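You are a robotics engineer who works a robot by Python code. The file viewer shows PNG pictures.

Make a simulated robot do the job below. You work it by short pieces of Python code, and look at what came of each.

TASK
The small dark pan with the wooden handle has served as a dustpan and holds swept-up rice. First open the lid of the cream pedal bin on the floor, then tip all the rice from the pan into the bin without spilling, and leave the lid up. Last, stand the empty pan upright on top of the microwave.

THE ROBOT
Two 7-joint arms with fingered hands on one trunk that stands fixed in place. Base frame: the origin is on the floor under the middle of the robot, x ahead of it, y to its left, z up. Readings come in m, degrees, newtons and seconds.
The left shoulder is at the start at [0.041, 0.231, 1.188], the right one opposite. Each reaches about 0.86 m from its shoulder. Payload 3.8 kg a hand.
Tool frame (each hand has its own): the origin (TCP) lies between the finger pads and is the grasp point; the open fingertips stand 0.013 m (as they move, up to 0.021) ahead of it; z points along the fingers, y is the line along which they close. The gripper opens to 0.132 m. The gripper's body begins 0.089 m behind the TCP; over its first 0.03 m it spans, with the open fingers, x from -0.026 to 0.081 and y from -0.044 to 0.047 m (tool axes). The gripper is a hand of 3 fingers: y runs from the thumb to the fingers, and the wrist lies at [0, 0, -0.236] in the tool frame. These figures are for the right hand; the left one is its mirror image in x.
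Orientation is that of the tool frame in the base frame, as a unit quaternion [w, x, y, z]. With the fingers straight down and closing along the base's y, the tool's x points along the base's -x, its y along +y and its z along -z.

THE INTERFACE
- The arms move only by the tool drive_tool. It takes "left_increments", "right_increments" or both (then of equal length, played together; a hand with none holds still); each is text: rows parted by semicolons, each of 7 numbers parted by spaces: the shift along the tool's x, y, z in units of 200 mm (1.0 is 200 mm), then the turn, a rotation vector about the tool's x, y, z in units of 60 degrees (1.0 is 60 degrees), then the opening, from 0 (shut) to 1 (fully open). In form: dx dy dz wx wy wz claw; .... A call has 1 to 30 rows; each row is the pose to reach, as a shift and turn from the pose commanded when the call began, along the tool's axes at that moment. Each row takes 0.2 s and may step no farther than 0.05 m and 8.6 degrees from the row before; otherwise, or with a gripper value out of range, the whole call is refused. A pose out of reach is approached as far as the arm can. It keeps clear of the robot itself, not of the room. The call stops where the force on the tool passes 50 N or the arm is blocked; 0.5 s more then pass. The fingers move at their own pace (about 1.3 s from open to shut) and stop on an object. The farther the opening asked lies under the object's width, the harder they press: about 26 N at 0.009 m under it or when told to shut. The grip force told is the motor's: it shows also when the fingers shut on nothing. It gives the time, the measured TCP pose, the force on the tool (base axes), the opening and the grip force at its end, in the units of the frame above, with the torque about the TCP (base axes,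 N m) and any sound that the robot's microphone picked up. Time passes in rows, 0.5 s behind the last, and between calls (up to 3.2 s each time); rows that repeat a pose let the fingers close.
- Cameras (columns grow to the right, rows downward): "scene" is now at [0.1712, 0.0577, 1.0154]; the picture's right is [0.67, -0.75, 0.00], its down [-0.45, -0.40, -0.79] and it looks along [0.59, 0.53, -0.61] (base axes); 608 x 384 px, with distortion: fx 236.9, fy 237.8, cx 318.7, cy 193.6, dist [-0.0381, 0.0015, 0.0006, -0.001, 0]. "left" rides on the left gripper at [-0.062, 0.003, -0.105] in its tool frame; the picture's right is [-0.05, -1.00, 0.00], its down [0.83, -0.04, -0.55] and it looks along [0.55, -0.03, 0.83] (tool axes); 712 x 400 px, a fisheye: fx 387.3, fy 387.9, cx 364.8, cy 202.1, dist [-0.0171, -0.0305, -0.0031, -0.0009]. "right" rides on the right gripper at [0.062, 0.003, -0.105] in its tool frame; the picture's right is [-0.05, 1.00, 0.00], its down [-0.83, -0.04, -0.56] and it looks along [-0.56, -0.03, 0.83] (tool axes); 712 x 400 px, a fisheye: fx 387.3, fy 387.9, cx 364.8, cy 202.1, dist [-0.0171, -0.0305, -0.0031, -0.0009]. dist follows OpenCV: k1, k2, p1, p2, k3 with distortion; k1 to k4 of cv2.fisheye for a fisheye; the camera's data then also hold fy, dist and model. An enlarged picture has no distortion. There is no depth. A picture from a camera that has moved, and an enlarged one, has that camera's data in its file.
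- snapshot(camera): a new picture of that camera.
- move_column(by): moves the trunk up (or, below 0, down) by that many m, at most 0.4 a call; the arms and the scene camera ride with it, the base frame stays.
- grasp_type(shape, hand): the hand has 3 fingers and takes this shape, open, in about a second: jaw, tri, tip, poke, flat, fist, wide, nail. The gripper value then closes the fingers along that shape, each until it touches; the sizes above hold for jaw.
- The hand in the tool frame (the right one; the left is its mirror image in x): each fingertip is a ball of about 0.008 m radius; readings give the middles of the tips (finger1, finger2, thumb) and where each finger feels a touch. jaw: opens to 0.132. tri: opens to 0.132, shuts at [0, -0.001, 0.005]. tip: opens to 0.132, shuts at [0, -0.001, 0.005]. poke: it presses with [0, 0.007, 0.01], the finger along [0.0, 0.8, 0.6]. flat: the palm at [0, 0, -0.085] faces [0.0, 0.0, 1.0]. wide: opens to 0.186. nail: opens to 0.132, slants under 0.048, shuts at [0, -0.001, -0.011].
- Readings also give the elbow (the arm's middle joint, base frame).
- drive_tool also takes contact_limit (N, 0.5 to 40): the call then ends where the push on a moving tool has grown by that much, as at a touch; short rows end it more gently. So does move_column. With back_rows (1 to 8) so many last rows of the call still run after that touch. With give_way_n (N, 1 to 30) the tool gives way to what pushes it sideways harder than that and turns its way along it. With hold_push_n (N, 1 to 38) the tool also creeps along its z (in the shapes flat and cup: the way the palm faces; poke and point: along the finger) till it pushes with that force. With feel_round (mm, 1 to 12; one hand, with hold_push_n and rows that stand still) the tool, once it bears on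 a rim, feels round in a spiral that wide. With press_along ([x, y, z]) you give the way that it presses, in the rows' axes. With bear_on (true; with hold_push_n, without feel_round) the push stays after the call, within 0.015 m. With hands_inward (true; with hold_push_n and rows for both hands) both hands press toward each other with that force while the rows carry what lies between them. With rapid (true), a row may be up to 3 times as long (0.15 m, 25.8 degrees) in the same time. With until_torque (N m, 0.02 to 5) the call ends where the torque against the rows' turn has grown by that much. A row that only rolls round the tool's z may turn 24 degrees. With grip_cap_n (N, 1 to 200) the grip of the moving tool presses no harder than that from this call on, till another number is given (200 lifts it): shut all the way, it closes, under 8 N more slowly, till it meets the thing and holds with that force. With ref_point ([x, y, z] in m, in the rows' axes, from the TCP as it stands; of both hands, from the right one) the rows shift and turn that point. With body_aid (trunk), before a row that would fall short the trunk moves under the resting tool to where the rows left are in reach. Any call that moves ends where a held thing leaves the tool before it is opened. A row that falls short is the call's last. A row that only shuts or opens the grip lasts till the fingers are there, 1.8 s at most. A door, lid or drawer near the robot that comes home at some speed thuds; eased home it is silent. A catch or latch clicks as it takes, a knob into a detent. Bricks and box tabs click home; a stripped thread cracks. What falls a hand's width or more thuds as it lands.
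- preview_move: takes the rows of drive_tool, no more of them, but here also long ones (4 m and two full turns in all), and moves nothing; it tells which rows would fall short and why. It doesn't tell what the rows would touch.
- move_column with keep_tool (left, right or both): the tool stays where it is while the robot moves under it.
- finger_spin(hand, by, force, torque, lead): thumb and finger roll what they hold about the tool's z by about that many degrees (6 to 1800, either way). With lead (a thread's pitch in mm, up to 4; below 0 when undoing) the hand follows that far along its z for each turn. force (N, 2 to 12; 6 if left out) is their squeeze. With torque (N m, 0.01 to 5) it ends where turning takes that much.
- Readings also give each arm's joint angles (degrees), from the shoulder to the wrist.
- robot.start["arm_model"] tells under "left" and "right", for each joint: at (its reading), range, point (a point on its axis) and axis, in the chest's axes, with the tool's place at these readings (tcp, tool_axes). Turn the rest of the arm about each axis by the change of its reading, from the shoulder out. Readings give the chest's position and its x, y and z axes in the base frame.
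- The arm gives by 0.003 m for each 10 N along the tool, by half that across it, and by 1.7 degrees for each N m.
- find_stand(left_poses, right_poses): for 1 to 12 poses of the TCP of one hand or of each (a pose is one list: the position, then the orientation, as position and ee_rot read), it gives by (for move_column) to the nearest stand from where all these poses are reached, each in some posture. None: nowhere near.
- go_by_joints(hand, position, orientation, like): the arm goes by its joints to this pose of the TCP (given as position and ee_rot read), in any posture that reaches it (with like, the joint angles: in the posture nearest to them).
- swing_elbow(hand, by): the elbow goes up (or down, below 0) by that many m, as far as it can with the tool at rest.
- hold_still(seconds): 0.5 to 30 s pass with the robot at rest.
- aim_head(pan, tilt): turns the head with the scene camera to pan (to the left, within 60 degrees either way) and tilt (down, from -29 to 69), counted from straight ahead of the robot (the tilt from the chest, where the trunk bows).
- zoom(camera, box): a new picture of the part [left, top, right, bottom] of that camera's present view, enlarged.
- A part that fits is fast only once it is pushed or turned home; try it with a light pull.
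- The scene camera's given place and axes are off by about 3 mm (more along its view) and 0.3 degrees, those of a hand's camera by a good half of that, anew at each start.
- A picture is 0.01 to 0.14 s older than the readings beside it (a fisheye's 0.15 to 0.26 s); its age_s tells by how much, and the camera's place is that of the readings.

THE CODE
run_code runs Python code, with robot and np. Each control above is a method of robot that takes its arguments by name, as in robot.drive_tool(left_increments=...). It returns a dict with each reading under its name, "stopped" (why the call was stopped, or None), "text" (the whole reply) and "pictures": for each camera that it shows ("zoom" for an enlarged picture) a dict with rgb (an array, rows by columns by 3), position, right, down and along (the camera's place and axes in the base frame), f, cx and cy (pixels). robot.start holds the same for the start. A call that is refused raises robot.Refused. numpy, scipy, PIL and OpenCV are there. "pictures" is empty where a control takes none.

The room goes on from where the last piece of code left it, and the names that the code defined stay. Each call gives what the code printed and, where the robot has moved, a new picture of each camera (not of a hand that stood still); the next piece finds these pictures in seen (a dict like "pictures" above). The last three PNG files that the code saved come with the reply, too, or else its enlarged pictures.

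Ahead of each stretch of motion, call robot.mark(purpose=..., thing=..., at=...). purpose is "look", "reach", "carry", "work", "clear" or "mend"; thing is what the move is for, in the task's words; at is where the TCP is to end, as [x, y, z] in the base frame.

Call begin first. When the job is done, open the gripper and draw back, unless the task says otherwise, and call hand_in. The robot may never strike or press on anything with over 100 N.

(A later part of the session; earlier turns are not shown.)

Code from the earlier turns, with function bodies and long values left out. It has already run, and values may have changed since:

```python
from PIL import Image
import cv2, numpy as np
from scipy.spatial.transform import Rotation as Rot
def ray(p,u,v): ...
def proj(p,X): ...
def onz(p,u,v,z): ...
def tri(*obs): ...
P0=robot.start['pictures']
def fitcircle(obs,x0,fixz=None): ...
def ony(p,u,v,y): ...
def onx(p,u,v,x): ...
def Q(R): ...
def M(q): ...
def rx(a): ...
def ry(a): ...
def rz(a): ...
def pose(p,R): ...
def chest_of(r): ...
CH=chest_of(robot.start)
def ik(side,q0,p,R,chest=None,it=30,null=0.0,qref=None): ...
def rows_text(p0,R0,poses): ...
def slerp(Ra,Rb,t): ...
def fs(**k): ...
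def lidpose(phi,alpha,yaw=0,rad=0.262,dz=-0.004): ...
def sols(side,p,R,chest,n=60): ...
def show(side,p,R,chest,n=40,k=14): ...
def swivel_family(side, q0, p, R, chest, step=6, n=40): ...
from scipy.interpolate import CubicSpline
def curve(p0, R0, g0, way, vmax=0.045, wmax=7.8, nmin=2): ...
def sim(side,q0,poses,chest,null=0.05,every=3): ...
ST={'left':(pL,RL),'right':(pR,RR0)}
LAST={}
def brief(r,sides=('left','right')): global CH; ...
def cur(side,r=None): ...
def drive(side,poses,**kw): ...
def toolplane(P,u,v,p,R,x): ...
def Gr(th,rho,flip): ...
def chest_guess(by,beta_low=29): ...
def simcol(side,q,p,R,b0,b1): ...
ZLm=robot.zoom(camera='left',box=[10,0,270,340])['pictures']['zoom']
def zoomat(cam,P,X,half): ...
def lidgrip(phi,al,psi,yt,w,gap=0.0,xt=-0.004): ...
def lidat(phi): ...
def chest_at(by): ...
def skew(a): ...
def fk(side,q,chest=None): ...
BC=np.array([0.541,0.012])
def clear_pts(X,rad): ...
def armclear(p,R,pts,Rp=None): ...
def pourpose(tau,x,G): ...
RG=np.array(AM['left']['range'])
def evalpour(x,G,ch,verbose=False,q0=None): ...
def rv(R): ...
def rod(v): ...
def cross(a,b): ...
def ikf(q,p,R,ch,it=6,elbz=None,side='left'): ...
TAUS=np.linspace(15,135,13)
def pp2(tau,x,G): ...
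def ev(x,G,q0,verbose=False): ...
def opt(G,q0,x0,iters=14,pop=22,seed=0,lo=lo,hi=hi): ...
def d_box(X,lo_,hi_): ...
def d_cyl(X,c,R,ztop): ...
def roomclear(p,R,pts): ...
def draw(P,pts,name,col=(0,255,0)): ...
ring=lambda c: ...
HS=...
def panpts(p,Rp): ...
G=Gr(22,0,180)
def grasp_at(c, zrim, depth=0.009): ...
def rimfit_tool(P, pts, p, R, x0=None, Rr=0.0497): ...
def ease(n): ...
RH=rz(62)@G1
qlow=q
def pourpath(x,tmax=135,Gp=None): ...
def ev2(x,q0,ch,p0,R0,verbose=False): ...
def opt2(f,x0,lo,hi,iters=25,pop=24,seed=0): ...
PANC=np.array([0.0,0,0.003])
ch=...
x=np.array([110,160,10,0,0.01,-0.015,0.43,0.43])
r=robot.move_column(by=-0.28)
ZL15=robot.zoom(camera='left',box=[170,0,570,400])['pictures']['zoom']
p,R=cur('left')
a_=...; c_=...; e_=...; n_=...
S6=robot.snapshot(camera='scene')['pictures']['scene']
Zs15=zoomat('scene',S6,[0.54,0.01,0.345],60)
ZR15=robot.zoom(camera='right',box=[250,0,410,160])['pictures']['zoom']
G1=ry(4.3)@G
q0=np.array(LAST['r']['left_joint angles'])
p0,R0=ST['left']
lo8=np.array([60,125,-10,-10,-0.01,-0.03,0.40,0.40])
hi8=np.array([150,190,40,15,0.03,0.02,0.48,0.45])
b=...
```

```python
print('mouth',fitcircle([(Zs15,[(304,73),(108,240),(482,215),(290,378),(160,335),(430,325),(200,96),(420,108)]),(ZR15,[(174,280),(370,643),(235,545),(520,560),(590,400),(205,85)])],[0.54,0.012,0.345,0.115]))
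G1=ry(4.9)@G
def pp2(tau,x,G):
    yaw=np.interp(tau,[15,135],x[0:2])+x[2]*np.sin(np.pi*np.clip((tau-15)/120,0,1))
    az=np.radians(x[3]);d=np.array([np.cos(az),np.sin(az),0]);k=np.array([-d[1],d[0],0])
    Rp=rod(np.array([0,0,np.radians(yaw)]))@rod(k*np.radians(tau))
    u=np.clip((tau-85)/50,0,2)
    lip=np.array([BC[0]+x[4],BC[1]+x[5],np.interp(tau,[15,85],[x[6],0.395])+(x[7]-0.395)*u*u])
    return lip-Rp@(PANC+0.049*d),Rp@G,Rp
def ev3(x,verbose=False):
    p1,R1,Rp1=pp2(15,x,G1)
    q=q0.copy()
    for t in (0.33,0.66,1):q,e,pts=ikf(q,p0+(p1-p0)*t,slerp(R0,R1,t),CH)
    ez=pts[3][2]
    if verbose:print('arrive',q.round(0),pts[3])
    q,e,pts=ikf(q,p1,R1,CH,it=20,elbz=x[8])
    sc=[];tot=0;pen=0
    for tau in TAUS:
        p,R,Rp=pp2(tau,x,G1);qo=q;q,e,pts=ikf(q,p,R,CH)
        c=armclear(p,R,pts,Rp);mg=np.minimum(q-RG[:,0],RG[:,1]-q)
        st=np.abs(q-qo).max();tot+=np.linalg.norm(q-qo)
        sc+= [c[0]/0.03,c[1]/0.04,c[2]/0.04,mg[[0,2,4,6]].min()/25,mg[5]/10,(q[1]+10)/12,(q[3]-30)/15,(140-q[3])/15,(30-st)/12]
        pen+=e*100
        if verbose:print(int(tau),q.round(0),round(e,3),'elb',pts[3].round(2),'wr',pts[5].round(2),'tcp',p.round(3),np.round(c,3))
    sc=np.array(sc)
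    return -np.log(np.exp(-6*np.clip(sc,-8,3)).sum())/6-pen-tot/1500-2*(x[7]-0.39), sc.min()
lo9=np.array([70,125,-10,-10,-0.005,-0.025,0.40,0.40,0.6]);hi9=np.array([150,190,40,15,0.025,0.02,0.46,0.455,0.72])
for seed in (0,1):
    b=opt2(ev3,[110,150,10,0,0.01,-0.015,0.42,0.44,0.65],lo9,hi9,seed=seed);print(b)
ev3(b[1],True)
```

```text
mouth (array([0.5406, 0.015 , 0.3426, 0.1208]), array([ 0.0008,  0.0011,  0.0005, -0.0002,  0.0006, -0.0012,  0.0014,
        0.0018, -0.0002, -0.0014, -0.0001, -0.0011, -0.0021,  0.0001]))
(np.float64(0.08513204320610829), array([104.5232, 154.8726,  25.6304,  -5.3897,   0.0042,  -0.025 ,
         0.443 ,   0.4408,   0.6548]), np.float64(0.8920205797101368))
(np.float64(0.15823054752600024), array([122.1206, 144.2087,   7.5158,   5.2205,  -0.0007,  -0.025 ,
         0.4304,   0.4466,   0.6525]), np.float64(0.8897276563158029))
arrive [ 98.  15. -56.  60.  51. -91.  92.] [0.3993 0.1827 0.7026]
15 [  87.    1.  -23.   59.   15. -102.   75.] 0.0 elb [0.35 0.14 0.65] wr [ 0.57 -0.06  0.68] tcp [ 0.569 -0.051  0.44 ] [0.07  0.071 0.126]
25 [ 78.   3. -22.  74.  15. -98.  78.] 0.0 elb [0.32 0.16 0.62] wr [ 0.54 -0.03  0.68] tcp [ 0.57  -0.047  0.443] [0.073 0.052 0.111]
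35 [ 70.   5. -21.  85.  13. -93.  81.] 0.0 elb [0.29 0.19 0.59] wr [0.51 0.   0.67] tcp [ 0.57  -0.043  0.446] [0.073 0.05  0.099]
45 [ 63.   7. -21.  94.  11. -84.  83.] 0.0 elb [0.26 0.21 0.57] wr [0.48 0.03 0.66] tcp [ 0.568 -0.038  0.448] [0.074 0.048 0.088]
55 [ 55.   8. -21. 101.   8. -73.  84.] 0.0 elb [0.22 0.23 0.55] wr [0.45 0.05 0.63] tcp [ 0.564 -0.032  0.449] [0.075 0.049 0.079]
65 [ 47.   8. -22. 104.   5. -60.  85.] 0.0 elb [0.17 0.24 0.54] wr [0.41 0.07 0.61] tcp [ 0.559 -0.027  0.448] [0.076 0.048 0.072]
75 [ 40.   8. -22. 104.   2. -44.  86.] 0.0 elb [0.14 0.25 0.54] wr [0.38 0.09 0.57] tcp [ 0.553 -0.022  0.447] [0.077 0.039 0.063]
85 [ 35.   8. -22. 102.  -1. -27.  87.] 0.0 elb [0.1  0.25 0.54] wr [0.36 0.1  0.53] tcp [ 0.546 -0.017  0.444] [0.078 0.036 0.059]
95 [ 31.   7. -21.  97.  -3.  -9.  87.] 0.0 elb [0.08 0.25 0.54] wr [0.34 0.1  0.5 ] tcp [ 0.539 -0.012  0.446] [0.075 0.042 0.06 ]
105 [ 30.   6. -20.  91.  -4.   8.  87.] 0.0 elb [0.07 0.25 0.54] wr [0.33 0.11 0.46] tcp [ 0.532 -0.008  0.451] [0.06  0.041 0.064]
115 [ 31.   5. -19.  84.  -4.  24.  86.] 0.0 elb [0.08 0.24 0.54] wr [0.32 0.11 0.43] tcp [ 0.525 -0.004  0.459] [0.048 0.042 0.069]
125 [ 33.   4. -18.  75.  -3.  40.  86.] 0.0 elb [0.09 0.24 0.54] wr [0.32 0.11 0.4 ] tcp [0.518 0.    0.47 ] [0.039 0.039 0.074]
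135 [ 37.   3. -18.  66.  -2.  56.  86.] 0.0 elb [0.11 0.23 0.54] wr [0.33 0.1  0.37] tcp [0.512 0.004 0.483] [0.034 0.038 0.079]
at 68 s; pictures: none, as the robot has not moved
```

```python
XP=b[1].copy()
p1,R1,Rp1=pp2(15,XP,G1)
path=curve(p0,R0,0,[(p1,R1,0)],vmax=0.025,wmax=6.5)
pv=robot.preview_move(left_increments=rows_text(p0,R0,path));print(len(path),pv['text'])
if 'every row is in reach' in pv['text']:
    robot.mark(purpose='carry',thing='small dark pan with the rice',at=list(map(float,p1)))
    r=drive('left',path)
    dz=0.652-r['left_elbow'][2];print(dz)
    if r['stopped'] is None and dz<-0.012:
        r=robot.swing_elbow(hand='left',by=float(round(dz,3)));brief(r,('left',))
    ZL16=robot.zoom(camera='left',box=[170,0,570,400])['pictures']['zoom']
```

```text
13 every row is in reach
left fingertips at the last pose, as now bent (base frame): [[0.617, -0.037, 0.435], [0.604, -0.017, 0.436], [0.525, -0.081, 0.434]]
t 71.3 stopped: None
left [0.5706, -0.0518, 0.4382] [-0.012, 0.481, 0.876, 0.019] F [-0.4, -0.1, -2.6] T [0.08, 0.01, 0.01] w 0.0803 gf 26.1
   q [102.8, 17.5, -66.7, 59.5, 61.1, -85.3, 95.6] elb [0.4128, 0.1897, 0.7238] tips [[-0.0124, 0.0461, 0.005], [0.0118, 0.0477, 0.0044], [-0.0002, -0.0545, 0.0042]]
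chest [0.0833, 0.0013, 0.8778] 39.9 [-0.172, 0.309]
  * left_touch : [[-0.0093, 0.043, 0.004], [0.0102, 0.0433, 0.0028], [-0.0008, -0.0489, -0.007]]
  * left joints allow a turn about the tool's z of : [270.0, -80.0]
   off the aim by 0.0023 0.2
-0.07179999999999997
t 73.0 stopped: None
left [0.5701, -0.0521, 0.4386] [-0.013, 0.482, 0.876, 0.019] F [0.2, 0.4, -2.4] T [0.06, 0.03, 0.01] w 0.0803 gf 25.5
   q [87.6, 2.1, -26.3, 58.7, 19.3, -101.0, 77.1] elb [0.3528, 0.1394, 0.6568] tips [[-0.0124, 0.0461, 0.005], [0.0118, 0.0477, 0.0044], [-0.0002, -0.0545, 0.0042]]
chest [0.0832, 0.0012, 0.8776] 39.9 [-0.172, 0.309]
  * left_touch : [[-0.0104, 0.0434, 0.0044], [0.01, 0.0431, 0.0036], [-0.0013, -0.0492, -0.0071]]
at 73 s; pictures: scene, left, 269_zoom.png
```

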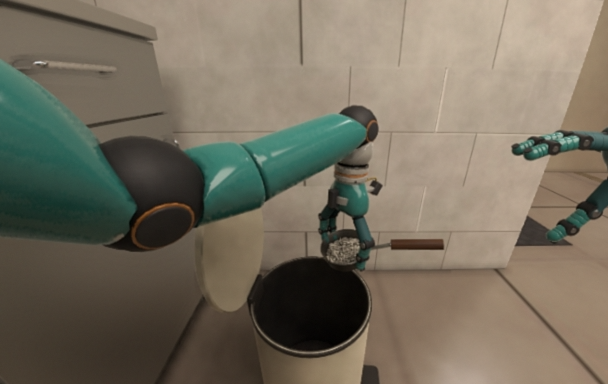

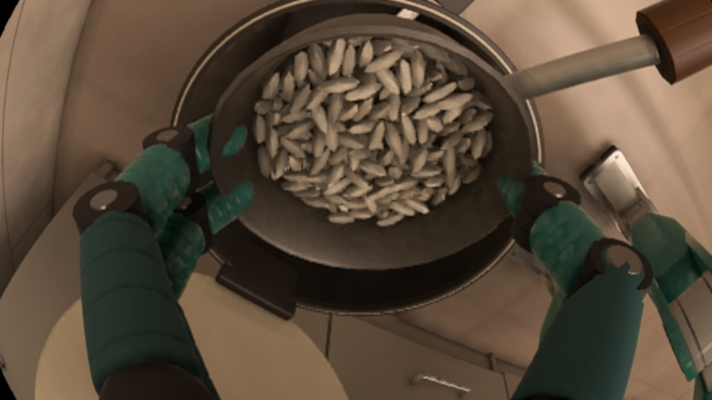

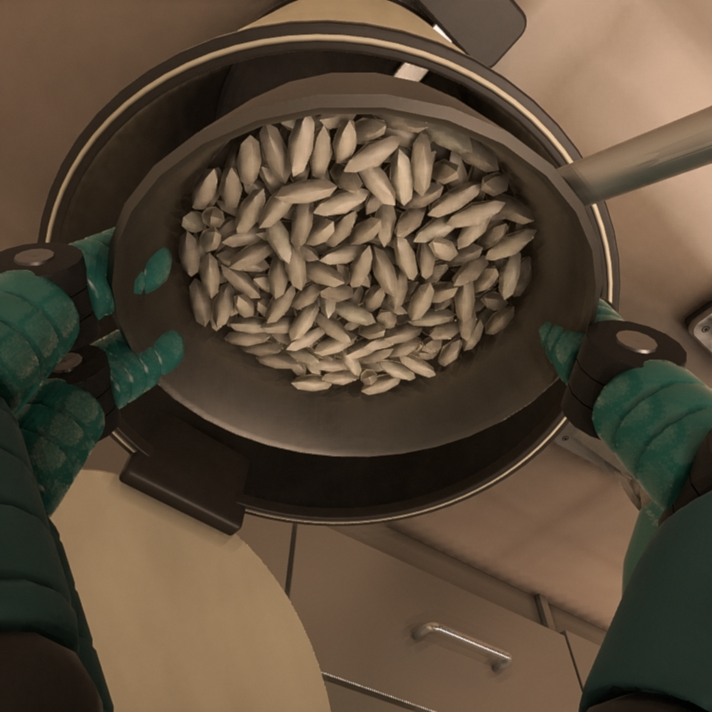

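```python
ST['left']=(p1,R1)
taus=np.r_[18,23,29,35,40.5,45.5,np.arange(50,112,3.5),113.5,117.5,121,124,126,127]
print(len(taus))
pour=[pp2(t,XP,G1)[:2]+(0.0,) for t in taus]
q=np.array(LAST['r']['left_joint angles'])
for t,(p,R,g) in zip(taus,pour):
    q,e,pts=ikf(q,p,R,CH)
    if int(t)%3==0:print(t,q.round(0),pts[3].round(2),np.round(armclear(p,R,pts,R@G1.T),3))
pv=robot.preview_move(left_increments=rows_text(p1,R1,pour));print(pv['text'])
if 'every row is in reach' in pv['text']:
    robot.mark(purpose='work',thing='rice from the pan into the bin',at=list(map(float,pour[-1][0])))
    r=drive('left',pour)
    ZL17=robot.zoom(camera='left',box=[170,0,570,400])['pictures']['zoom']
    ZR17=robot.zoom(camera='right',box=[250,0,490,160])['pictures']['zoom']
```

```text
30
18.0 [  85.    3.  -26.   64.   19. -101.   78.] [0.35 0.15 0.64] [0.071 0.059 0.116]
45.5 [ 63.   9. -24.  95.  13. -83.  86.] [0.26 0.22 0.57] [0.074 0.044 0.081]
57.0 [ 54.  10. -24. 102.   8. -71.  88.] [0.22 0.24 0.55] [0.076 0.047 0.07 ]
60.5 [ 52.  11. -24. 103.   7. -66.  89.] [0.2  0.25 0.55] [0.076 0.051 0.065]
78.0 [ 40.  10. -24. 104.  -1. -39.  91.] [0.13 0.26 0.54] [0.077 0.037 0.05 ]
81.5 [ 38.  10. -24. 103.  -2. -33.  91.] [0.12 0.26 0.54] [0.077 0.036 0.049]
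99.0 [ 31.   6. -21.  95.  -8.  -3.  91.] [0.08 0.25 0.54] [0.069 0.042 0.06 ]
102.5 [ 30.   6. -20.  93.  -8.   3.  91.] [0.07 0.25 0.54] [0.064 0.041 0.064]
117.5 [ 30.   3. -17.  82.  -8.  28.  89.] [0.08 0.24 0.54] [0.046 0.041 0.073]
126.0 [ 33.   2. -16.  75.  -7.  42.  89.] [0.09 0.23 0.54] [0.039 0.039 0.076]
every row is in reach
left fingertips at the last pose, as now bent (base frame): [[0.539, 0.04, 0.488], [0.547, 0.038, 0.466], [0.496, -0.05, 0.469]]
t 79.3 stopped: None
left [0.5173, 0.0008, 0.4718] [0.801, 0.163, 0.55, -0.17] F [0.6, -0.5, -2.5] T [0.05, -0.07, -0.03] w 0.0805 gf 25.9
   q [33.2, 2.3, -16.5, 73.6, -6.0, 43.3, 87.3] elb [0.0908, 0.2276, 0.5383] tips [[-0.0123, 0.0485, 0.0049], [0.0118, 0.0477, 0.0044], [0.0, -0.0528, 0.0036]]
chest [0.0833, 0.0013, 0.8776] 39.9 [-0.172, 0.309]
  * left_touch : [[-0.0105, 0.0435, 0.0044], [0.0097, 0.0443, 0.0019], [-0.0013, -0.0496, -0.0069]]
  * left joints allow a turn about the tool's z of : [100.0, -120.0]
   off the aim by 0.0007 0.4
at 79 s; pictures: scene, left, 273_zoom.png, 274_zoom.png
```

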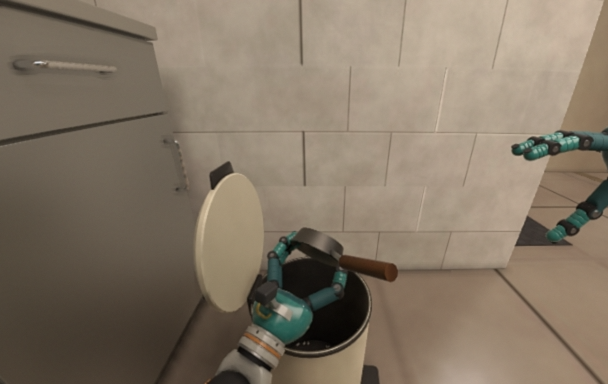

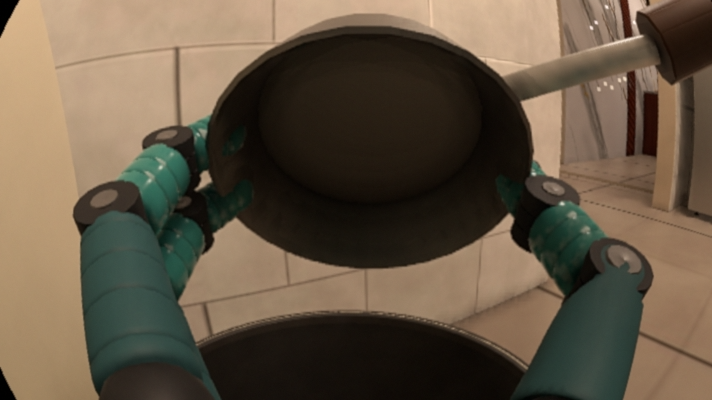

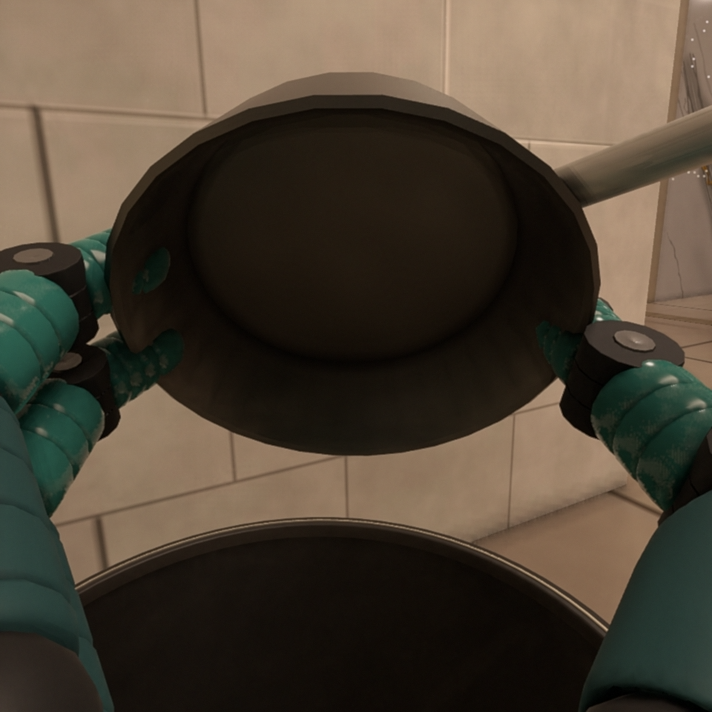

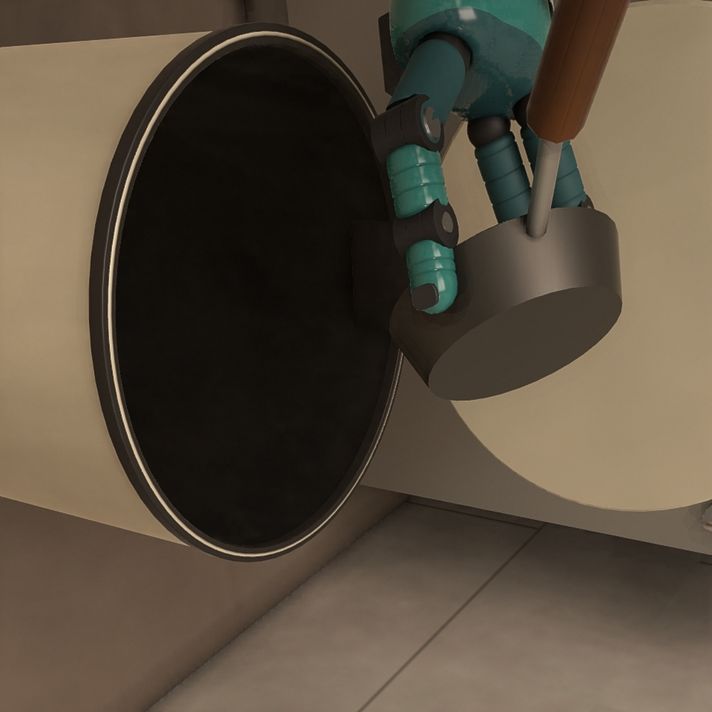

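```python
Za=robot.zoom(camera='scene',box=[200,240,430,384])['pictures']['zoom']
Zb=robot.zoom(camera='right',box=[60,0,300,170])['pictures']['zoom']
p,R=cur('left')
print(rimfit_tool(ZL17,[(110,248),(130,196),(170,152),(228,117),(280,101),(340,94),(400,95),(470,112),(540,152),(586,215),(599,270),(551,382),(480,432),(370,455),(260,437),(190,403)],p,R))
p0,R0=ST['left'];q0=np.array(LAST['r']['left_joint angles'])
G2=ry(7)@G
RDn=rz(45)@G2
print('geodesic',np.degrees(np.linalg.norm(rv(RDn@R0.T))))
def simc(q,poses,ch,every=3,pan=True):
    for i,(p,R,g) in enumerate(poses):
        q,e,ea,pts=ik('left',q,p,R,ch,null=0.03,it=20)
        if i%every==0 or i==len(poses)-1:
            rc=roomclear(p,R,pts)
            print(i,q.round(0),round(e,3),'elb',pts[3].round(2),'wr',pts[5].round(2),np.round(armclear(p,R,pts,R@G2.T),3),min(rc.values()))
    return q
for f,pH2 in ((0.75,[0.53,0.0,0.62]),(0.9,[0.52,0.0,0.58])):
    RH2=slerp(R0,RDn,f);pH2=np.array(pH2)
    path=curve(p0,R0,0,[(pH2,RH2,0)],vmax=0.035)
    print(f,len(path),'tool z',RH2[:,2]);q=simc(q0,path,CH)
    for b_ in np.linspace(-0.28,0.0,6)[1:]:q,e,ea,pts=ik('left',q,pH2+[0,0,b_+0.28],RH2,chest_at(b_),null=0.03)
    print('up',q.round(0),pts[3])
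    pD=np.array([0.42,0.705,1.19])
    path2=curve(pH2+[0,0,0.28],RH2,0,[(np.array([0.52,0.2,1.1]),slerp(RH2,RDn,0.5),0),(np.array([0.47,0.5,1.25]),RDn,0),(pD+[0,0,0.035],RDn,0)])
    q=simc(q,path2,chest_at(0))
```

```text
(array([-0.0026, -0.0021, -0.0025]), array([ 0.2566,  0.0263, -0.9662]), array([1.5873, 7.1315]), np.float64(0.0006621821198065855))
geodesic 145.2907346100309
0.75 19 tool z [ 0.2974 -0.3187 -0.9   ]
0 [ 33.   4. -18.  76.  -6.  41.  87.] 0.0 elb [0.09 0.24 0.54] wr [0.32 0.11 0.4 ] [0.043 0.039 0.071] 0.094
3 [ 31.  14. -23.  91.  -9.  23.  89.] 0.0 elb [0.09 0.29 0.54] wr [0.33 0.14 0.45] [0.077 0.017 0.023] 0.048
6 [ 38.  33. -33. 108.  -8.  -4.  94.] 0.0 elb [0.15 0.38 0.57] wr [0.36 0.17 0.54] [ 0.133 -0.    -0.06 ] -0.043
9 [ 61.  54. -50. 122.   9. -30.  93.] 0.0 elb [0.27 0.44 0.66] wr [0.39 0.17 0.64] [ 0.17   0.019 -0.06 ] -0.06
12 [ 87.  61. -63. 126.  37. -49.  81.] 0.0 elb [0.36 0.43 0.75] wr [0.42 0.14 0.74] [ 0.201  0.051 -0.06 ] -0.06
15 [104.  58. -68. 122.  57. -64.  69.] 0.0 elb [0.4  0.4  0.81] wr [0.45 0.1  0.8 ] [ 0.229  0.089 -0.06 ] -0.06
18 [110.  55. -69. 118.  65. -73.  63.] 0.0 elb [0.42 0.37 0.83] wr [0.46 0.08 0.83] [ 0.243  0.103 -0.06 ] -0.035
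up [ 93.  46. -76. 101.  73. -61.  51.] [0.3533 0.3528 1.146 ]
0 [ 93.  47. -75. 101.  74. -63.  50.] 0.0 elb [0.35 0.36 1.15] wr [0.46 0.08 1.12] [0.522 0.272 0.211] 0.134
3 [ 97.  53. -73. 104.  81. -68.  44.] 0.0 elb [0.34 0.38 1.18] wr [0.46 0.11 1.17] [0.564 0.3   0.24 ] 0.133
6 [102.  62. -70. 104.  91. -78.  33.] 0.0 elb [0.32 0.41 1.22] wr [0.47 0.16 1.25] [0.632 0.361 0.243] 0.133
9 [109.  71. -67. 100.  99. -91.  18.] 0.0 elb [0.28 0.44 1.26] wr [0.47 0.22 1.33] [0.724 0.452 0.228] 0.135
12 [ 115.   79.  -66.   91.  101. -106.   -0.] 0.0 elb [0.24 0.47 1.29] wr [0.46 0.3  1.41] [0.825 0.552 0.268] 0.138
15 [ 121.   86.  -68.   80.   95. -115.  -23.] 0.0 elb [0.21 0.49 1.3 ] wr [0.44 0.39 1.47] [0.9   0.631 0.299] 0.137
18 [ 126.   92.  -75.   69.   88. -115.  -44.] 0.0 elb [0.17 0.5  1.31] wr [0.42 0.5  1.48] [0.935 0.69  0.301] 0.134
21 [ 124.   95.  -76.   56.   83. -112.  -61.] 0.0 elb [0.16 0.51 1.3 ] wr [0.39 0.59 1.47] [0.935 0.708 0.297] 0.129
24 [ 123.   94.  -76.   41.   79. -108.  -75.] 0.0 elb [0.17 0.51 1.3 ] wr [0.38 0.65 1.46] [0.932 0.705 0.297] 0.121
25 [ 122.   93.  -75.   38.   78. -108.  -78.] 0.0 elb [0.17 0.51 1.3 ] wr [0.38 0.66 1.45] [0.932 0.704 0.297] 0.119
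0.9 22 tool z [ 0.2152 -0.0247 -0.9763]
0 [ 33.   4. -18.  76.  -6.  41.  87.] 0.0 elb [0.09 0.24 0.54] wr [0.32 0.11 0.4 ] [0.042 0.039 0.072] 0.094
3 [ 32.  13. -22.  88.  -9.  25.  88.] 0.0 elb [0.09 0.28 0.54] wr [0.33 0.14 0.44] [0.068 0.019 0.027] 0.052
6 [ 36.  30. -32. 104.  -9.   1.  92.] 0.0 elb [0.13 0.37 0.56] wr [0.35 0.17 0.51] [ 0.112 -0.002 -0.055] -0.03
9 [ 56.  51. -49. 118.   4. -25.  93.] 0.0 elb [0.25 0.44 0.64] wr [0.38 0.17 0.61] [ 0.138  0.004 -0.06 ] -0.06
12 [ 83.  59. -66. 123.  30. -46.  81.] 0.0 elb [0.35 0.43 0.73] wr [0.41 0.14 0.7 ] [ 0.157  0.038 -0.06 ] -0.06
15 [102.  55. -73. 120.  52. -64.  68.] 0.0 elb [0.4  0.39 0.79] wr [0.44 0.09 0.76] [ 0.181  0.072 -0.06 ] -0.048
18 [112.  48. -76. 113.  64. -78.  58.] 0.0 elb [0.43 0.33 0.82] wr [0.46 0.04 0.8 ] [ 0.197  0.097 -0.022] 0.003
21 [117.  43. -78. 108.  69. -85.  54.] 0.0 elb [0.44 0.3  0.83] wr [0.47 0.01 0.81] [0.208 0.097 0.009] 0.034
up [ 98.  34. -83.  90.  76. -75.  41.] [0.3724 0.2823 1.1507]
0 [ 99.  35. -83.  91.  77. -75.  41.] 0.0 elb [0.37 0.29 1.16] wr [0.47 0.01 1.1 ] [0.491 0.24  0.228] 0.16
3 [102.  42. -80.  95.  81. -80.  37.] 0.0 elb [0.36 0.32 1.18] wr [0.47 0.04 1.15] [0.536 0.273 0.249] 0.157
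6 [106.  52. -77.  99.  88. -86.  30.] 0.0 elb [0.35 0.36 1.23] wr [0.48 0.09 1.22] [0.61  0.338 0.246] 0.153
9 [112.  63. -73.  98.  96. -94.  19.] 0.0 elb [0.31 0.41 1.27] wr [0.47 0.16 1.31] [0.703 0.431 0.226] 0.149
12 [ 118.   74.  -71.   93.   99. -105.    3.] 0.0 elb [0.26 0.45 1.29] wr [0.47 0.25 1.39] [0.798 0.525 0.256] 0.145
15 [ 122.   84.  -71.   84.   96. -113.  -17.] 0.0 elb [0.22 0.48 1.31] wr [0.45 0.36 1.45] [0.88  0.609 0.301] 0.141
18 [ 126.   91.  -75.   73.   91. -115.  -38.] 0.0 elb [0.18 0.5  1.31] wr [0.42 0.47 1.48] [0.935 0.675 0.303] 0.136
21 [ 125.   95.  -76.   60.   84. -113.  -56.] 0.0 elb [0.16 0.51 1.3 ] wr [0.4  0.57 1.47] [0.935 0.708 0.298] 0.13
24 [ 123.   95.  -76.   46.   80. -109.  -71.] 0.0 elb [0.17 0.51 1.3 ] wr [0.38 0.64 1.46] [0.933 0.706 0.297] 0.125
26 [ 123.   93.  -75.   38.   78. -108.  -78.] 0.0 elb [0.17 0.51 1.3 ] wr [0.38 0.66 1.45] [0.932 0.704 0.297] 0.119
at 79 s; pictures: 276_zoom.png, 277_zoom.png
```

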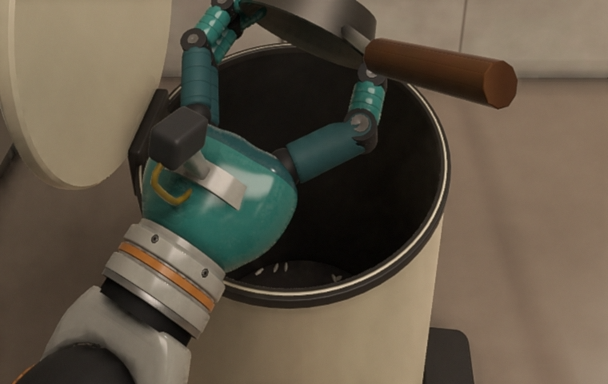

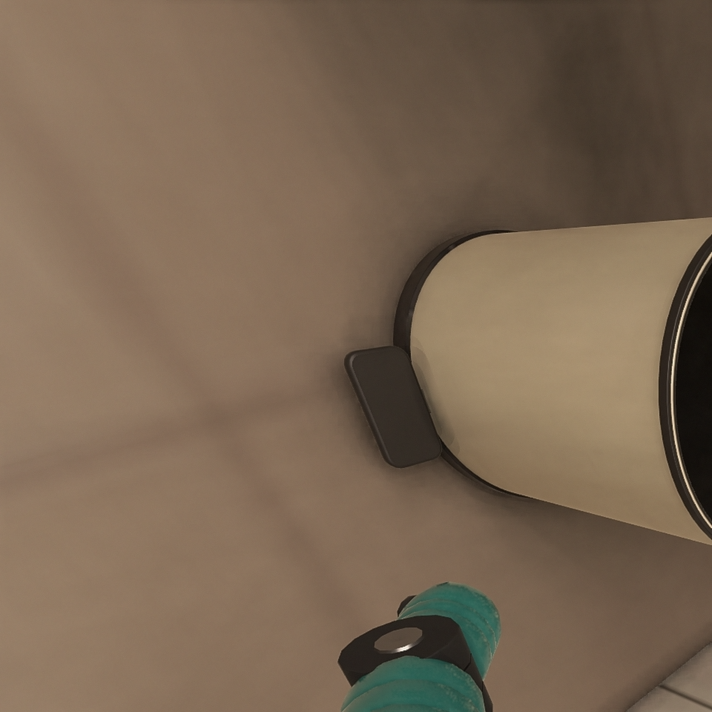

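```python
RHP=np.array([[0.46,-0.265,0.655],[0.46,-0.35,0.55],[0.455,-0.39,0.66]])
def retpath(x,vmax=0.035):
    pe=np.array(x[0:3]);Re=rz(x[3])@ry(x[4])@G2
    pm=(p0+pe)/2+np.array(x[5:8]);Rm=rod(np.radians(x[8:11]))@slerp(R0,Re,0.5)
    return pm,Rm,pe,Re
from scipy.spatial.transform import RotationSpline
def evr(x,verbose=False):
    pm,Rm,pe,Re=retpath(x)
    s=np.array([0,0.5,1]);ts=np.linspace(0,1,15)[1:]
    P=CubicSpline(s,np.array([p0,pm,pe]),bc_type='natural')(ts);RR=RotationSpline(s,Rot.from_matrix([R0,Rm,Re]))(ts).as_matrix()
    q=q0.copy();sc=[];tot=0;pen=0
    for p,R in zip(P,RR):
        qo=q;q,e,pts=ikf(q,p,R,CH);Rp=R@G2.T
        c=armclear(p,R,pts,Rp);mg=np.minimum(q-RG[:,0],RG[:,1]-q);tot+=np.linalg.norm(q-qo)
        Y=np.vstack([panpts(p,Rp),p+HS[:,:3]@R.T]);dr=np.linalg.norm(Y[:,None]-RHP[None],axis=2).min()-0.04
        sc+=[c[0]/0.03,c[1]/0.035,c[2]/0.035,dr/0.04,mg[[0,2,4,6]].min()/25,mg[5]/8,(q[1]+10)/12,(q[3]-30)/15,(140-q[3])/15,(35-np.abs(q-qo).max())/12];pen+=100*e
        if verbose:print(q.round(0),'elb',pts[3].round(2),'wr',pts[5].round(2),'tcp',p.round(3),np.round(c,3),round(dr,3))
    sc=np.array(sc);L=np.linalg.norm(np.diff(np.vstack([p0,P]),axis=0),axis=1).sum()
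    return -np.log(np.exp(-6*np.clip(sc,-8,3)).sum())/6-pen-tot/1000-0.5*L+3*(min(pts[3][2],0.8)-0.8),sc.min()
loR=np.array([0.48,-0.12,0.48,10,-25,-0.06,-0.12,-0.06,-35,-35,-35]);hiR=np.array([0.62,0.03,0.68,90,20,0.08,0.02,0.06,35,35,35])
bs=[opt2(evr,[0.55,-0.04,0.58,55,0,0.02,-0.05,0,0,0,0],loR,hiR,seed=s_,iters=22) for s_ in (0,1)]
for b_ in bs:print(b_)
bR=max(bs,key=lambda a:a[0]);evr(bR[1],True)
```

```text
(np.float64(0.4660870123993856), array([ 0.5916, -0.0942,  0.5856, 52.2322,  8.1139,  0.0137, -0.119 ,
       -0.0037, -0.3915, -1.5518,  7.9356]), np.float64(1.150596977036403))
(np.float64(0.29202479910402257), array([ 0.62  , -0.0636,  0.4902, 39.6041,  2.4016, -0.0104, -0.0972,
       -0.0238, 14.2861, -4.5179, 12.4055]), np.float64(1.1777727872509185))
[ 34.   4. -20.  81. -10.  30.  86.] elb [0.09 0.23 0.54] wr [0.33 0.1  0.43] tcp [ 0.525 -0.031  0.48 ] [0.058 0.054 0.073] 0.144
[ 36.   5. -24.  87. -13.  16.  86.] elb [0.11 0.24 0.54] wr [0.35 0.08 0.46] tcp [ 0.533 -0.062  0.487] [0.08  0.051 0.07 ] 0.117
[ 40.   8. -29.  92. -15.   1.  86.] elb [0.13 0.25 0.54] wr [0.36 0.06 0.5 ] tcp [ 0.541 -0.091  0.494] [0.099 0.058 0.065] 0.096
[ 46.  12. -35.  95. -14. -14.  87.] elb [0.17 0.26 0.54] wr [0.37 0.04 0.54] tcp [ 0.549 -0.117  0.502] [0.105 0.075 0.055] 0.083
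[ 55.  15. -41.  97.  -9. -28.  87.] elb [0.22 0.26 0.55] wr [0.39 0.02 0.58] tcp [ 0.556 -0.139  0.51 ] [0.115 0.064 0.049] 0.077
[ 64.  18. -46.  98.  -0. -41.  84.] elb [0.27 0.26 0.58] wr [ 0.41 -0.    0.61] tcp [ 0.562 -0.155  0.517] [0.126 0.062 0.051] 0.065
[ 73.  20. -50.  97.  10. -51.  80.] elb [0.32 0.25 0.6 ] wr [ 0.43 -0.02  0.65] tcp [ 0.568 -0.166  0.525] [0.137 0.055 0.059] 0.06
[ 82.  21. -52.  95.  21. -59.  75.] elb [0.35 0.24 0.64] wr [ 0.45 -0.03  0.69] tcp [ 0.573 -0.169  0.533] [0.148 0.052 0.068] 0.065
[ 89.  21. -53.  92.  31. -66.  69.] elb [0.38 0.23 0.67] wr [ 0.48 -0.05  0.72] tcp [ 0.577 -0.166  0.542] [0.154 0.061 0.077] 0.069
[ 96.  21. -54.  87.  41. -73.  61.] elb [0.4  0.22 0.7 ] wr [ 0.5  -0.06  0.75] tcp [ 0.581 -0.158  0.55 ] [0.159 0.076 0.084] 0.071
[102.  20. -55.  81.  49. -80.  54.] elb [0.42 0.2  0.73] wr [ 0.52 -0.07  0.78] tcp [ 0.584 -0.146  0.559] [0.167 0.09  0.092] 0.076
[108.  19. -57.  75.  56. -87.  45.] elb [0.43 0.19 0.76] wr [ 0.54 -0.09  0.8 ] tcp [ 0.587 -0.13   0.568] [0.179 0.108 0.1  ] 0.083
[112.  17. -59.  67.  60. -93.  37.] elb [0.43 0.17 0.78] wr [ 0.56 -0.1   0.81] tcp [ 0.589 -0.113  0.577] [0.193 0.126 0.11 ] 0.091
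[117.  14. -61.  59.  63. -99.  29.] elb [0.43 0.15 0.8 ] wr [ 0.57 -0.12  0.82] tcp [ 0.592 -0.094  0.586] [0.206 0.145 0.121] 0.099
at 79 s; pictures: none, as the robot has not moved
```

```python
xr=np.array([0.58,-0.085,0.585,50,5,0.014,-0.10,-0.004,0,-1.5,8])
print(evr(xr,True))
pm,Rm,pe,Re=retpath(xr)
n=22;ts=ease(n);s=np.array([0,0.5,1])
P=CubicSpline(s,np.array([p0,pm,pe]),bc_type='natural')(ts);RR=RotationSpline(s,Rot.from_matrix([R0,Rm,Re]))(ts).as_matrix()
mx=lambda RR:max(np.degrees(np.linalg.norm(rv(a.T@b_))) for a,b_ in zip([R0]+list(RR[:-1]),RR))
while mx(RR)>8.3:
    n+=1;ts=ease(n)
    P=CubicSpline(s,np.array([p0,pm,pe]),bc_type='natural')(ts);RR=RotationSpline(s,Rot.from_matrix([R0,Rm,Re]))(ts).as_matrix()
path=[(p,R,0.0) for p,R in zip(P,RR)]
pv=robot.preview_move(left_increments=rows_text(p0,R0,path));print(n,pv['text'])
ok=evr(xr)[1]>0.8
if ok and 'every row is in reach' in pv['text']:
    robot.mark(purpose='carry',thing='empty pan',at=list(map(float,pe)))
    r=drive('left',path)
    ZL18=robot.zoom(camera='left',box=[170,0,570,400])['pictures']['zoom']
    Za=robot.zoom(camera='scene',box=[200,240,430,384])['pictures']['zoom']
```

```text
[ 33.   4. -20.  81. -10.  30.  86.] elb [0.09 0.24 0.54] wr [0.33 0.1  0.43] tcp [ 0.524 -0.027  0.48 ] [0.058 0.05  0.071] 0.148
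[ 35.   7. -24.  88. -13.  15.  86.] elb [0.1  0.25 0.54] wr [0.34 0.09 0.46] tcp [ 0.532 -0.053  0.487] [0.08  0.046 0.064] 0.124
[ 39.  10. -29.  94. -15.   0.  87.] elb [0.13 0.26 0.54] wr [0.36 0.07 0.5 ] tcp [ 0.539 -0.078  0.494] [0.099 0.049 0.052] 0.105
[ 45.  15. -35.  98. -14. -15.  87.] elb [0.17 0.27 0.54] wr [0.37 0.06 0.54] tcp [ 0.546 -0.1    0.501] [0.104 0.062 0.038] 0.094
[ 54.  19. -41. 101.  -8. -30.  87.] elb [0.22 0.28 0.56] wr [0.39 0.04 0.58] tcp [ 0.552 -0.119  0.509] [0.112 0.061 0.029] 0.088
[ 63.  22. -47. 102.  -0. -42.  84.] elb [0.27 0.28 0.58] wr [0.41 0.02 0.62] tcp [ 0.558 -0.133  0.517] [0.122 0.055 0.03 ] 0.086
[ 72.  23. -50. 101.  10. -53.  80.] elb [0.31 0.27 0.6 ] wr [0.42 0.   0.65] tcp [ 0.562 -0.142  0.525] [0.133 0.061 0.037] 0.084
[ 81.  24. -52. 100.  20. -62.  75.] elb [0.35 0.26 0.64] wr [ 0.45 -0.02  0.69] tcp [ 0.567 -0.145  0.533] [0.14  0.056 0.048] 0.087
[ 88.  24. -54.  97.  31. -69.  68.] elb [0.38 0.25 0.67] wr [ 0.47 -0.03  0.72] tcp [ 0.57  -0.143  0.541] [0.147 0.063 0.061] 0.082
[ 95.  24. -55.  92.  40. -76.  62.] elb [0.4  0.24 0.7 ] wr [ 0.49 -0.05  0.75] tcp [ 0.573 -0.137  0.55 ] [0.155 0.078 0.075] 0.08
[101.  22. -56.  87.  48. -83.  54.] elb [0.42 0.22 0.73] wr [ 0.51 -0.06  0.78] tcp [ 0.575 -0.127  0.558] [0.167 0.09  0.084] 0.081
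[107.  21. -58.  80.  54. -89.  46.] elb [0.43 0.2  0.75] wr [ 0.53 -0.08  0.8 ] tcp [ 0.577 -0.114  0.567] [0.18  0.106 0.094] 0.085
[111.  18. -60.  73.  59. -96.  39.] elb [0.43 0.18 0.78] wr [ 0.54 -0.1   0.81] tcp [ 0.578 -0.1    0.576] [0.195 0.123 0.104] 0.089
[ 116.   16.  -63.   66.   61. -101.   31.] elb [0.43 0.16 0.8 ] wr [ 0.55 -0.12  0.82] tcp [ 0.58  -0.085  0.585] [0.208 0.14  0.116] 0.094
(np.float64(0.18862363920179737), np.float64(0.8394073626989945))
24 every row is in reach
left fingertips at the last pose, as now bent (base frame): [[0.611, -0.125, 0.578], [0.625, -0.106, 0.582], [0.541, -0.051, 0.581]]
t 84.7 stopped: None
left [0.5812, -0.0852, 0.5843] [-0.036, 0.902, 0.423, 0.079] F [0.7, -0.1, -2.3] T [0.01, -0.08, 0.03] w 0.0805 gf 25.7
   q [113.7, 14.4, -58.7, 65.2, 57.3, -103.4, 29.1] elb [0.4321, 0.1553, 0.7808] tips [[-0.0124, 0.0475, 0.006], [0.0118, 0.0477, 0.0044], [0.0, -0.0528, 0.0036]]
chest [0.0832, 0.0013, 0.8781] 39.9 [-0.172, 0.309]
  * left_touch : [[-0.0106, 0.0441, 0.0041], [0.0103, 0.0429, 0.0038], [-0.0011, -0.0483, -0.0081]]
  * left joints allow a turn about the tool's z of : [200.0, -150.0]
   off the aim by 0.0014 0.27
at 85 s; pictures: scene, left, 280_zoom.png, 281_zoom.png
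```

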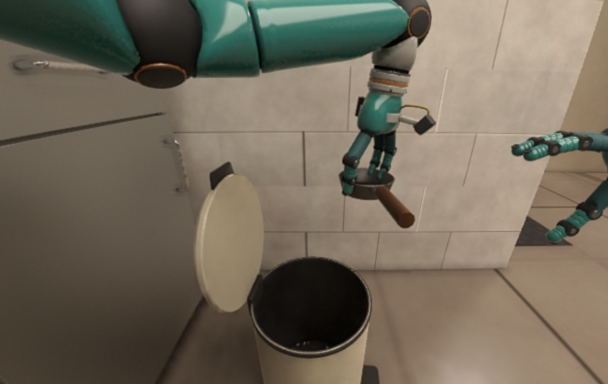

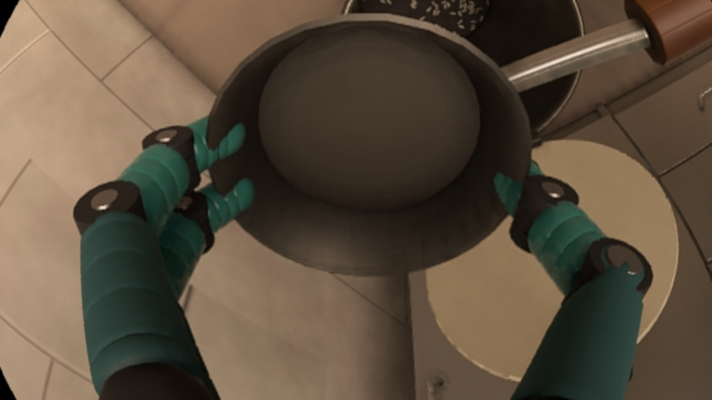

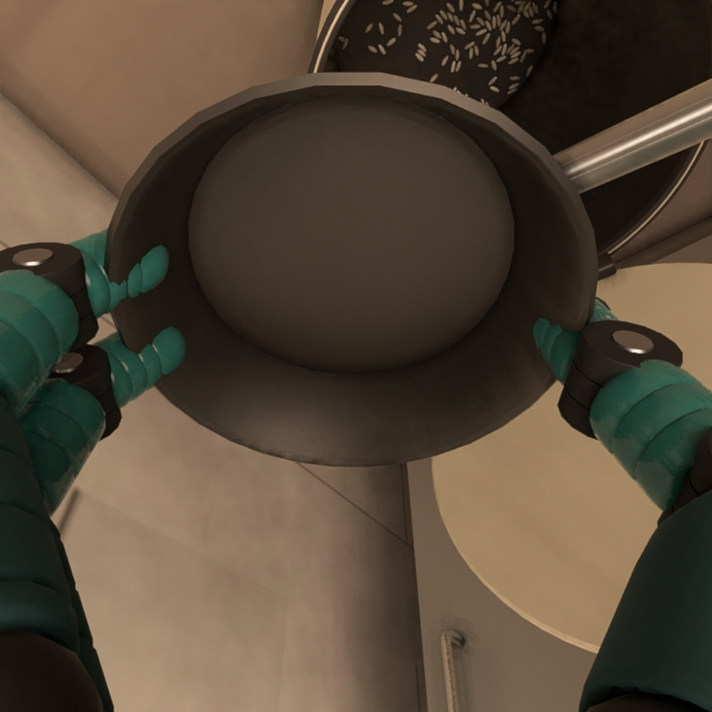

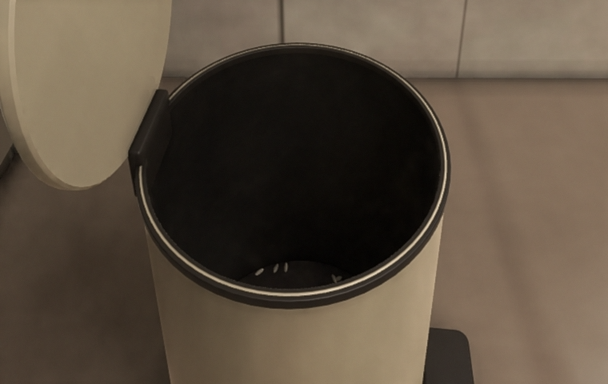

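```python
p,R=cur('left')
print(rimfit_tool(ZL18,[(107,240),(128,186),(166,141),(226,104),(275,86),(340,79),(400,80),(470,98),(540,140),(584,205),(597,265),(552,382),(480,440),(370,466),(260,446),(190,412)],p,R))
print('door back edge on top',[onz(P0['left'],*a,1.166).round(3) for a in [(40,200),(54,201),(14,80)]],[onz(ZLm,*a,1.166).round(3) for a in [(333,440),(308,345),(323,340),(176,388),(270,642),(355,530)]])
G3=ry(10)@G
p0,R0=ST['left'];q0=np.array(LAST['r']['left_joint angles'])
pH3=np.array([0.545,-0.01,0.615]);RH3=rz(42)@ry(6)@G
path=curve(p0,R0,0,[(pH3,RH3,0)],vmax=0.028)
G2=G3
q=simc(q0,path,CH,every=1)
for b_ in np.linspace(-0.28,0.02,6)[1:]:q,e,ea,pts=ik('left',q,pH3+[0,0,b_+0.28],RH3,chest_at(b_),null=0.03)
print('up',q.round(0),pts[3],e)
pD=np.array([0.375,0.712,1.192]);RD=rz(12)@ry(8)@G
path2=curve(pH3+[0,0,0.30],RH3,0,[(np.array([0.51,0.22,1.12]),rz(32)@G,0),(np.array([0.44,0.50,1.235]),rz(22)@G,0),(pD+[0,0,0.03],RD,0)])
q=simc(q,path2+[(pD,RD,0)],chest_at(0.02),every=2)
```

```text
(array([-0.0035, -0.0004, -0.0041]), array([ 0.1846,  0.0345, -0.9822]), array([ 2.0637, 11.3657]), np.float64(0.0009793829512048657))
door back edge on top [array([0.26 , 0.661, 1.166]), array([0.26 , 0.633, 1.166]), array([0.401, 0.654, 1.166])] [array([0.635, 0.654, 1.166]), array([0.744, 0.655, 1.166]), array([0.743, 0.626, 1.166]), array([0.749, 1.002, 1.166]), array([0.254, 1.029, 1.166]), array([0.513, 0.658, 1.166])]
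0 [ 113.   17.  -59.   71.   58. -105.   30.] 0.0 elb [0.43 0.17 0.78] wr [ 0.54 -0.11  0.82] [0.216 0.13  0.109] 0.125
1 [ 112.   22.  -60.   81.   59. -108.   32.] 0.0 elb [0.44 0.2  0.78] wr [ 0.53 -0.09  0.83] [0.226 0.131 0.095] 0.115
2 [ 112.   26.  -61.   89.   60. -110.   33.] 0.0 elb [0.44 0.22 0.79] wr [ 0.51 -0.07  0.84] [0.237 0.121 0.083] 0.105
3 [ 112.   29.  -62.   94.   61. -111.   33.] 0.0 elb [0.44 0.24 0.79] wr [ 0.5  -0.05  0.84] [0.244 0.11  0.076] 0.099
up [ 95.  21. -71.  72.  68. -95.  21.] [0.3676 0.2161 1.149 ] 3.555792738880918e-06
0 [ 96.  23. -71.  74.  69. -96.  22.] 0.0 elb [0.37 0.23 1.15] wr [ 0.49 -0.05  1.15] [0.55  0.299 0.251] 0.183
2 [ 97.  29. -70.  81.  71. -98.  21.] 0.0 elb [0.37 0.26 1.17] wr [ 0.49 -0.02  1.18] [0.578 0.317 0.254] 0.178
4 [  99.   37.  -69.   90.   74. -100.   20.] 0.0 elb [0.36 0.3  1.2 ] wr [0.48 0.02 1.22] [0.614 0.349 0.266] 0.171
6 [ 101.   47.  -67.   98.   78. -102.   16.] 0.0 elb [0.35 0.35 1.23] wr [0.46 0.07 1.26] [0.66  0.393 0.247] 0.164
8 [ 104.   59.  -65.  104.   83. -103.    9.] 0.0 elb [0.32 0.4  1.26] wr [0.45 0.13 1.31] [0.712 0.442 0.236] 0.157
10 [ 106.   72.  -62.  107.   87. -104.   -2.] 0.0 elb [0.27 0.45 1.28] wr [0.42 0.21 1.36] [0.768 0.498 0.247] 0.148
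12 [ 106.   85.  -59.  107.   91. -104.  -17.] 0.0 elb [0.21 0.49 1.29] wr [0.4  0.29 1.4 ] [0.825 0.555 0.273] 0.128
14 [ 106.   96.  -57.  102.   94. -103.  -34.] 0.0 elb [0.15 0.52 1.3 ] wr [0.38 0.38 1.44] [0.878 0.61  0.302] 0.135
16 [ 104.  104.  -57.   93.   96. -103.  -53.] 0.0 elb [0.11 0.53 1.3 ] wr [0.36 0.47 1.45] [0.921 0.659 0.304] 0.132
18 [ 102.  107.  -58.   81.   97. -104.  -71.] 0.0 elb [0.09 0.54 1.3 ] wr [0.34 0.55 1.46] [0.955 0.698 0.303] 0.13
20 [ 101.  107.  -58.   67.   95. -106.  -87.] 0.0 elb [0.09 0.54 1.3 ] wr [0.33 0.62 1.46] [0.956 0.728 0.302] 0.124
22 [ 102.  104.  -58.   53.   90. -108. -101.] 0.0 elb [0.11 0.53 1.29] wr [0.32 0.67 1.45] [0.953 0.729 0.302] 0.12
24 [ 104.  101.  -58.   42.   85. -109. -111.] 0.0 elb [0.13 0.53 1.3 ] wr [0.32 0.7  1.45] [0.95  0.725 0.303] 0.117
25 [  95.  105.  -59.   50.   94. -103. -108.] 0.0 elb [0.11 0.54 1.29] wr [0.32 0.7  1.42] [0.95  0.727 0.282] 0.087
at 85 s; pictures: none, as the robot has not moved
```

```python
robot.mark(purpose='carry',thing='empty pan to the top of the microwave',at=list(map(float,pH3+[0,0,0.30])))
r=drive('left',path)
if r['stopped'] is None:
    r=robot.move_column(by=0.30);brief(r)
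    ST['left']=cur('left')
    ZL19=robot.zoom(camera='left',box=[170,0,570,400])['pictures']['zoom']
    ZR19=robot.zoom(camera='right',box=[40,0,400,170])['pictures']['zoom']
```

```text
t 85.9 stopped: None
left [0.5448, -0.0114, 0.6145] [-0.047, 0.924, 0.358, 0.129] F [-0.7, 0.0, -1.6] T [0.01, -0.07, 0.03] w 0.0804 gf 25.2
   q [119.6, 32.8, -72.9, 93.9, 70.2, -101.4, 37.8] elb [0.4486, 0.2414, 0.8369] tips [[-0.0124, 0.0475, 0.006], [0.0118, 0.0477, 0.0044], [-0.0001, -0.0519, 0.0042]]
chest [0.0831, 0.0002, 0.8795] 39.9 [-0.172, 0.309]
  * left_touch : [[-0.0101, 0.0441, 0.0043], [0.0106, 0.0424, 0.0038], [-0.0008, -0.0483, -0.0082]]
  * left joints allow a turn about the tool's z of : [210.0, -140.0]
   off the aim by 0.0015 0.5
t 90.1 stopped: None
left [0.5451, -0.0121, 0.9121] [-0.05, 0.924, 0.358, 0.128] F [-0.3, 0.3, -2.1] T [0.02, -0.09, 0.0] w 0.0804 gf 25.2
   q [86.8, 15.4, -60.9, 67.0, 57.6, -100.3, 15.7] elb [0.3483, 0.2034, 1.1194] tips [[-0.0124, 0.0475, 0.006], [0.0118, 0.0477, 0.0044], [-0.0001, -0.0519, 0.0042]]
right [0.4604, -0.3099, 0.9052] [0.019, 0.038, 0.884, 0.466] F [-0.1, -0.5, 0.2] T [-0.03, 0.03, 0.02] w 0.1318 gf 0.1
   q [29.6, 47.0, 6.3, 79.2, 99.7, -98.0, -76.5] elb [0.1539, -0.4663, 0.9787] tips [[0.0113, 0.0738, 0.0047], [-0.0113, 0.0737, 0.0049], [0.0002, -0.0753, 0.0038]]
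chest [-0.0083, -0.0005, 1.1765] 9.7 [-0.472, 0.009]
  * left_touch : [[-0.0097, 0.044, 0.0024], [0.0103, 0.0428, 0.0046], [-0.0008, -0.0476, -0.008]]
at 90 s; pictures: scene, right, left, 285_zoom.png, 286_zoom.png
```

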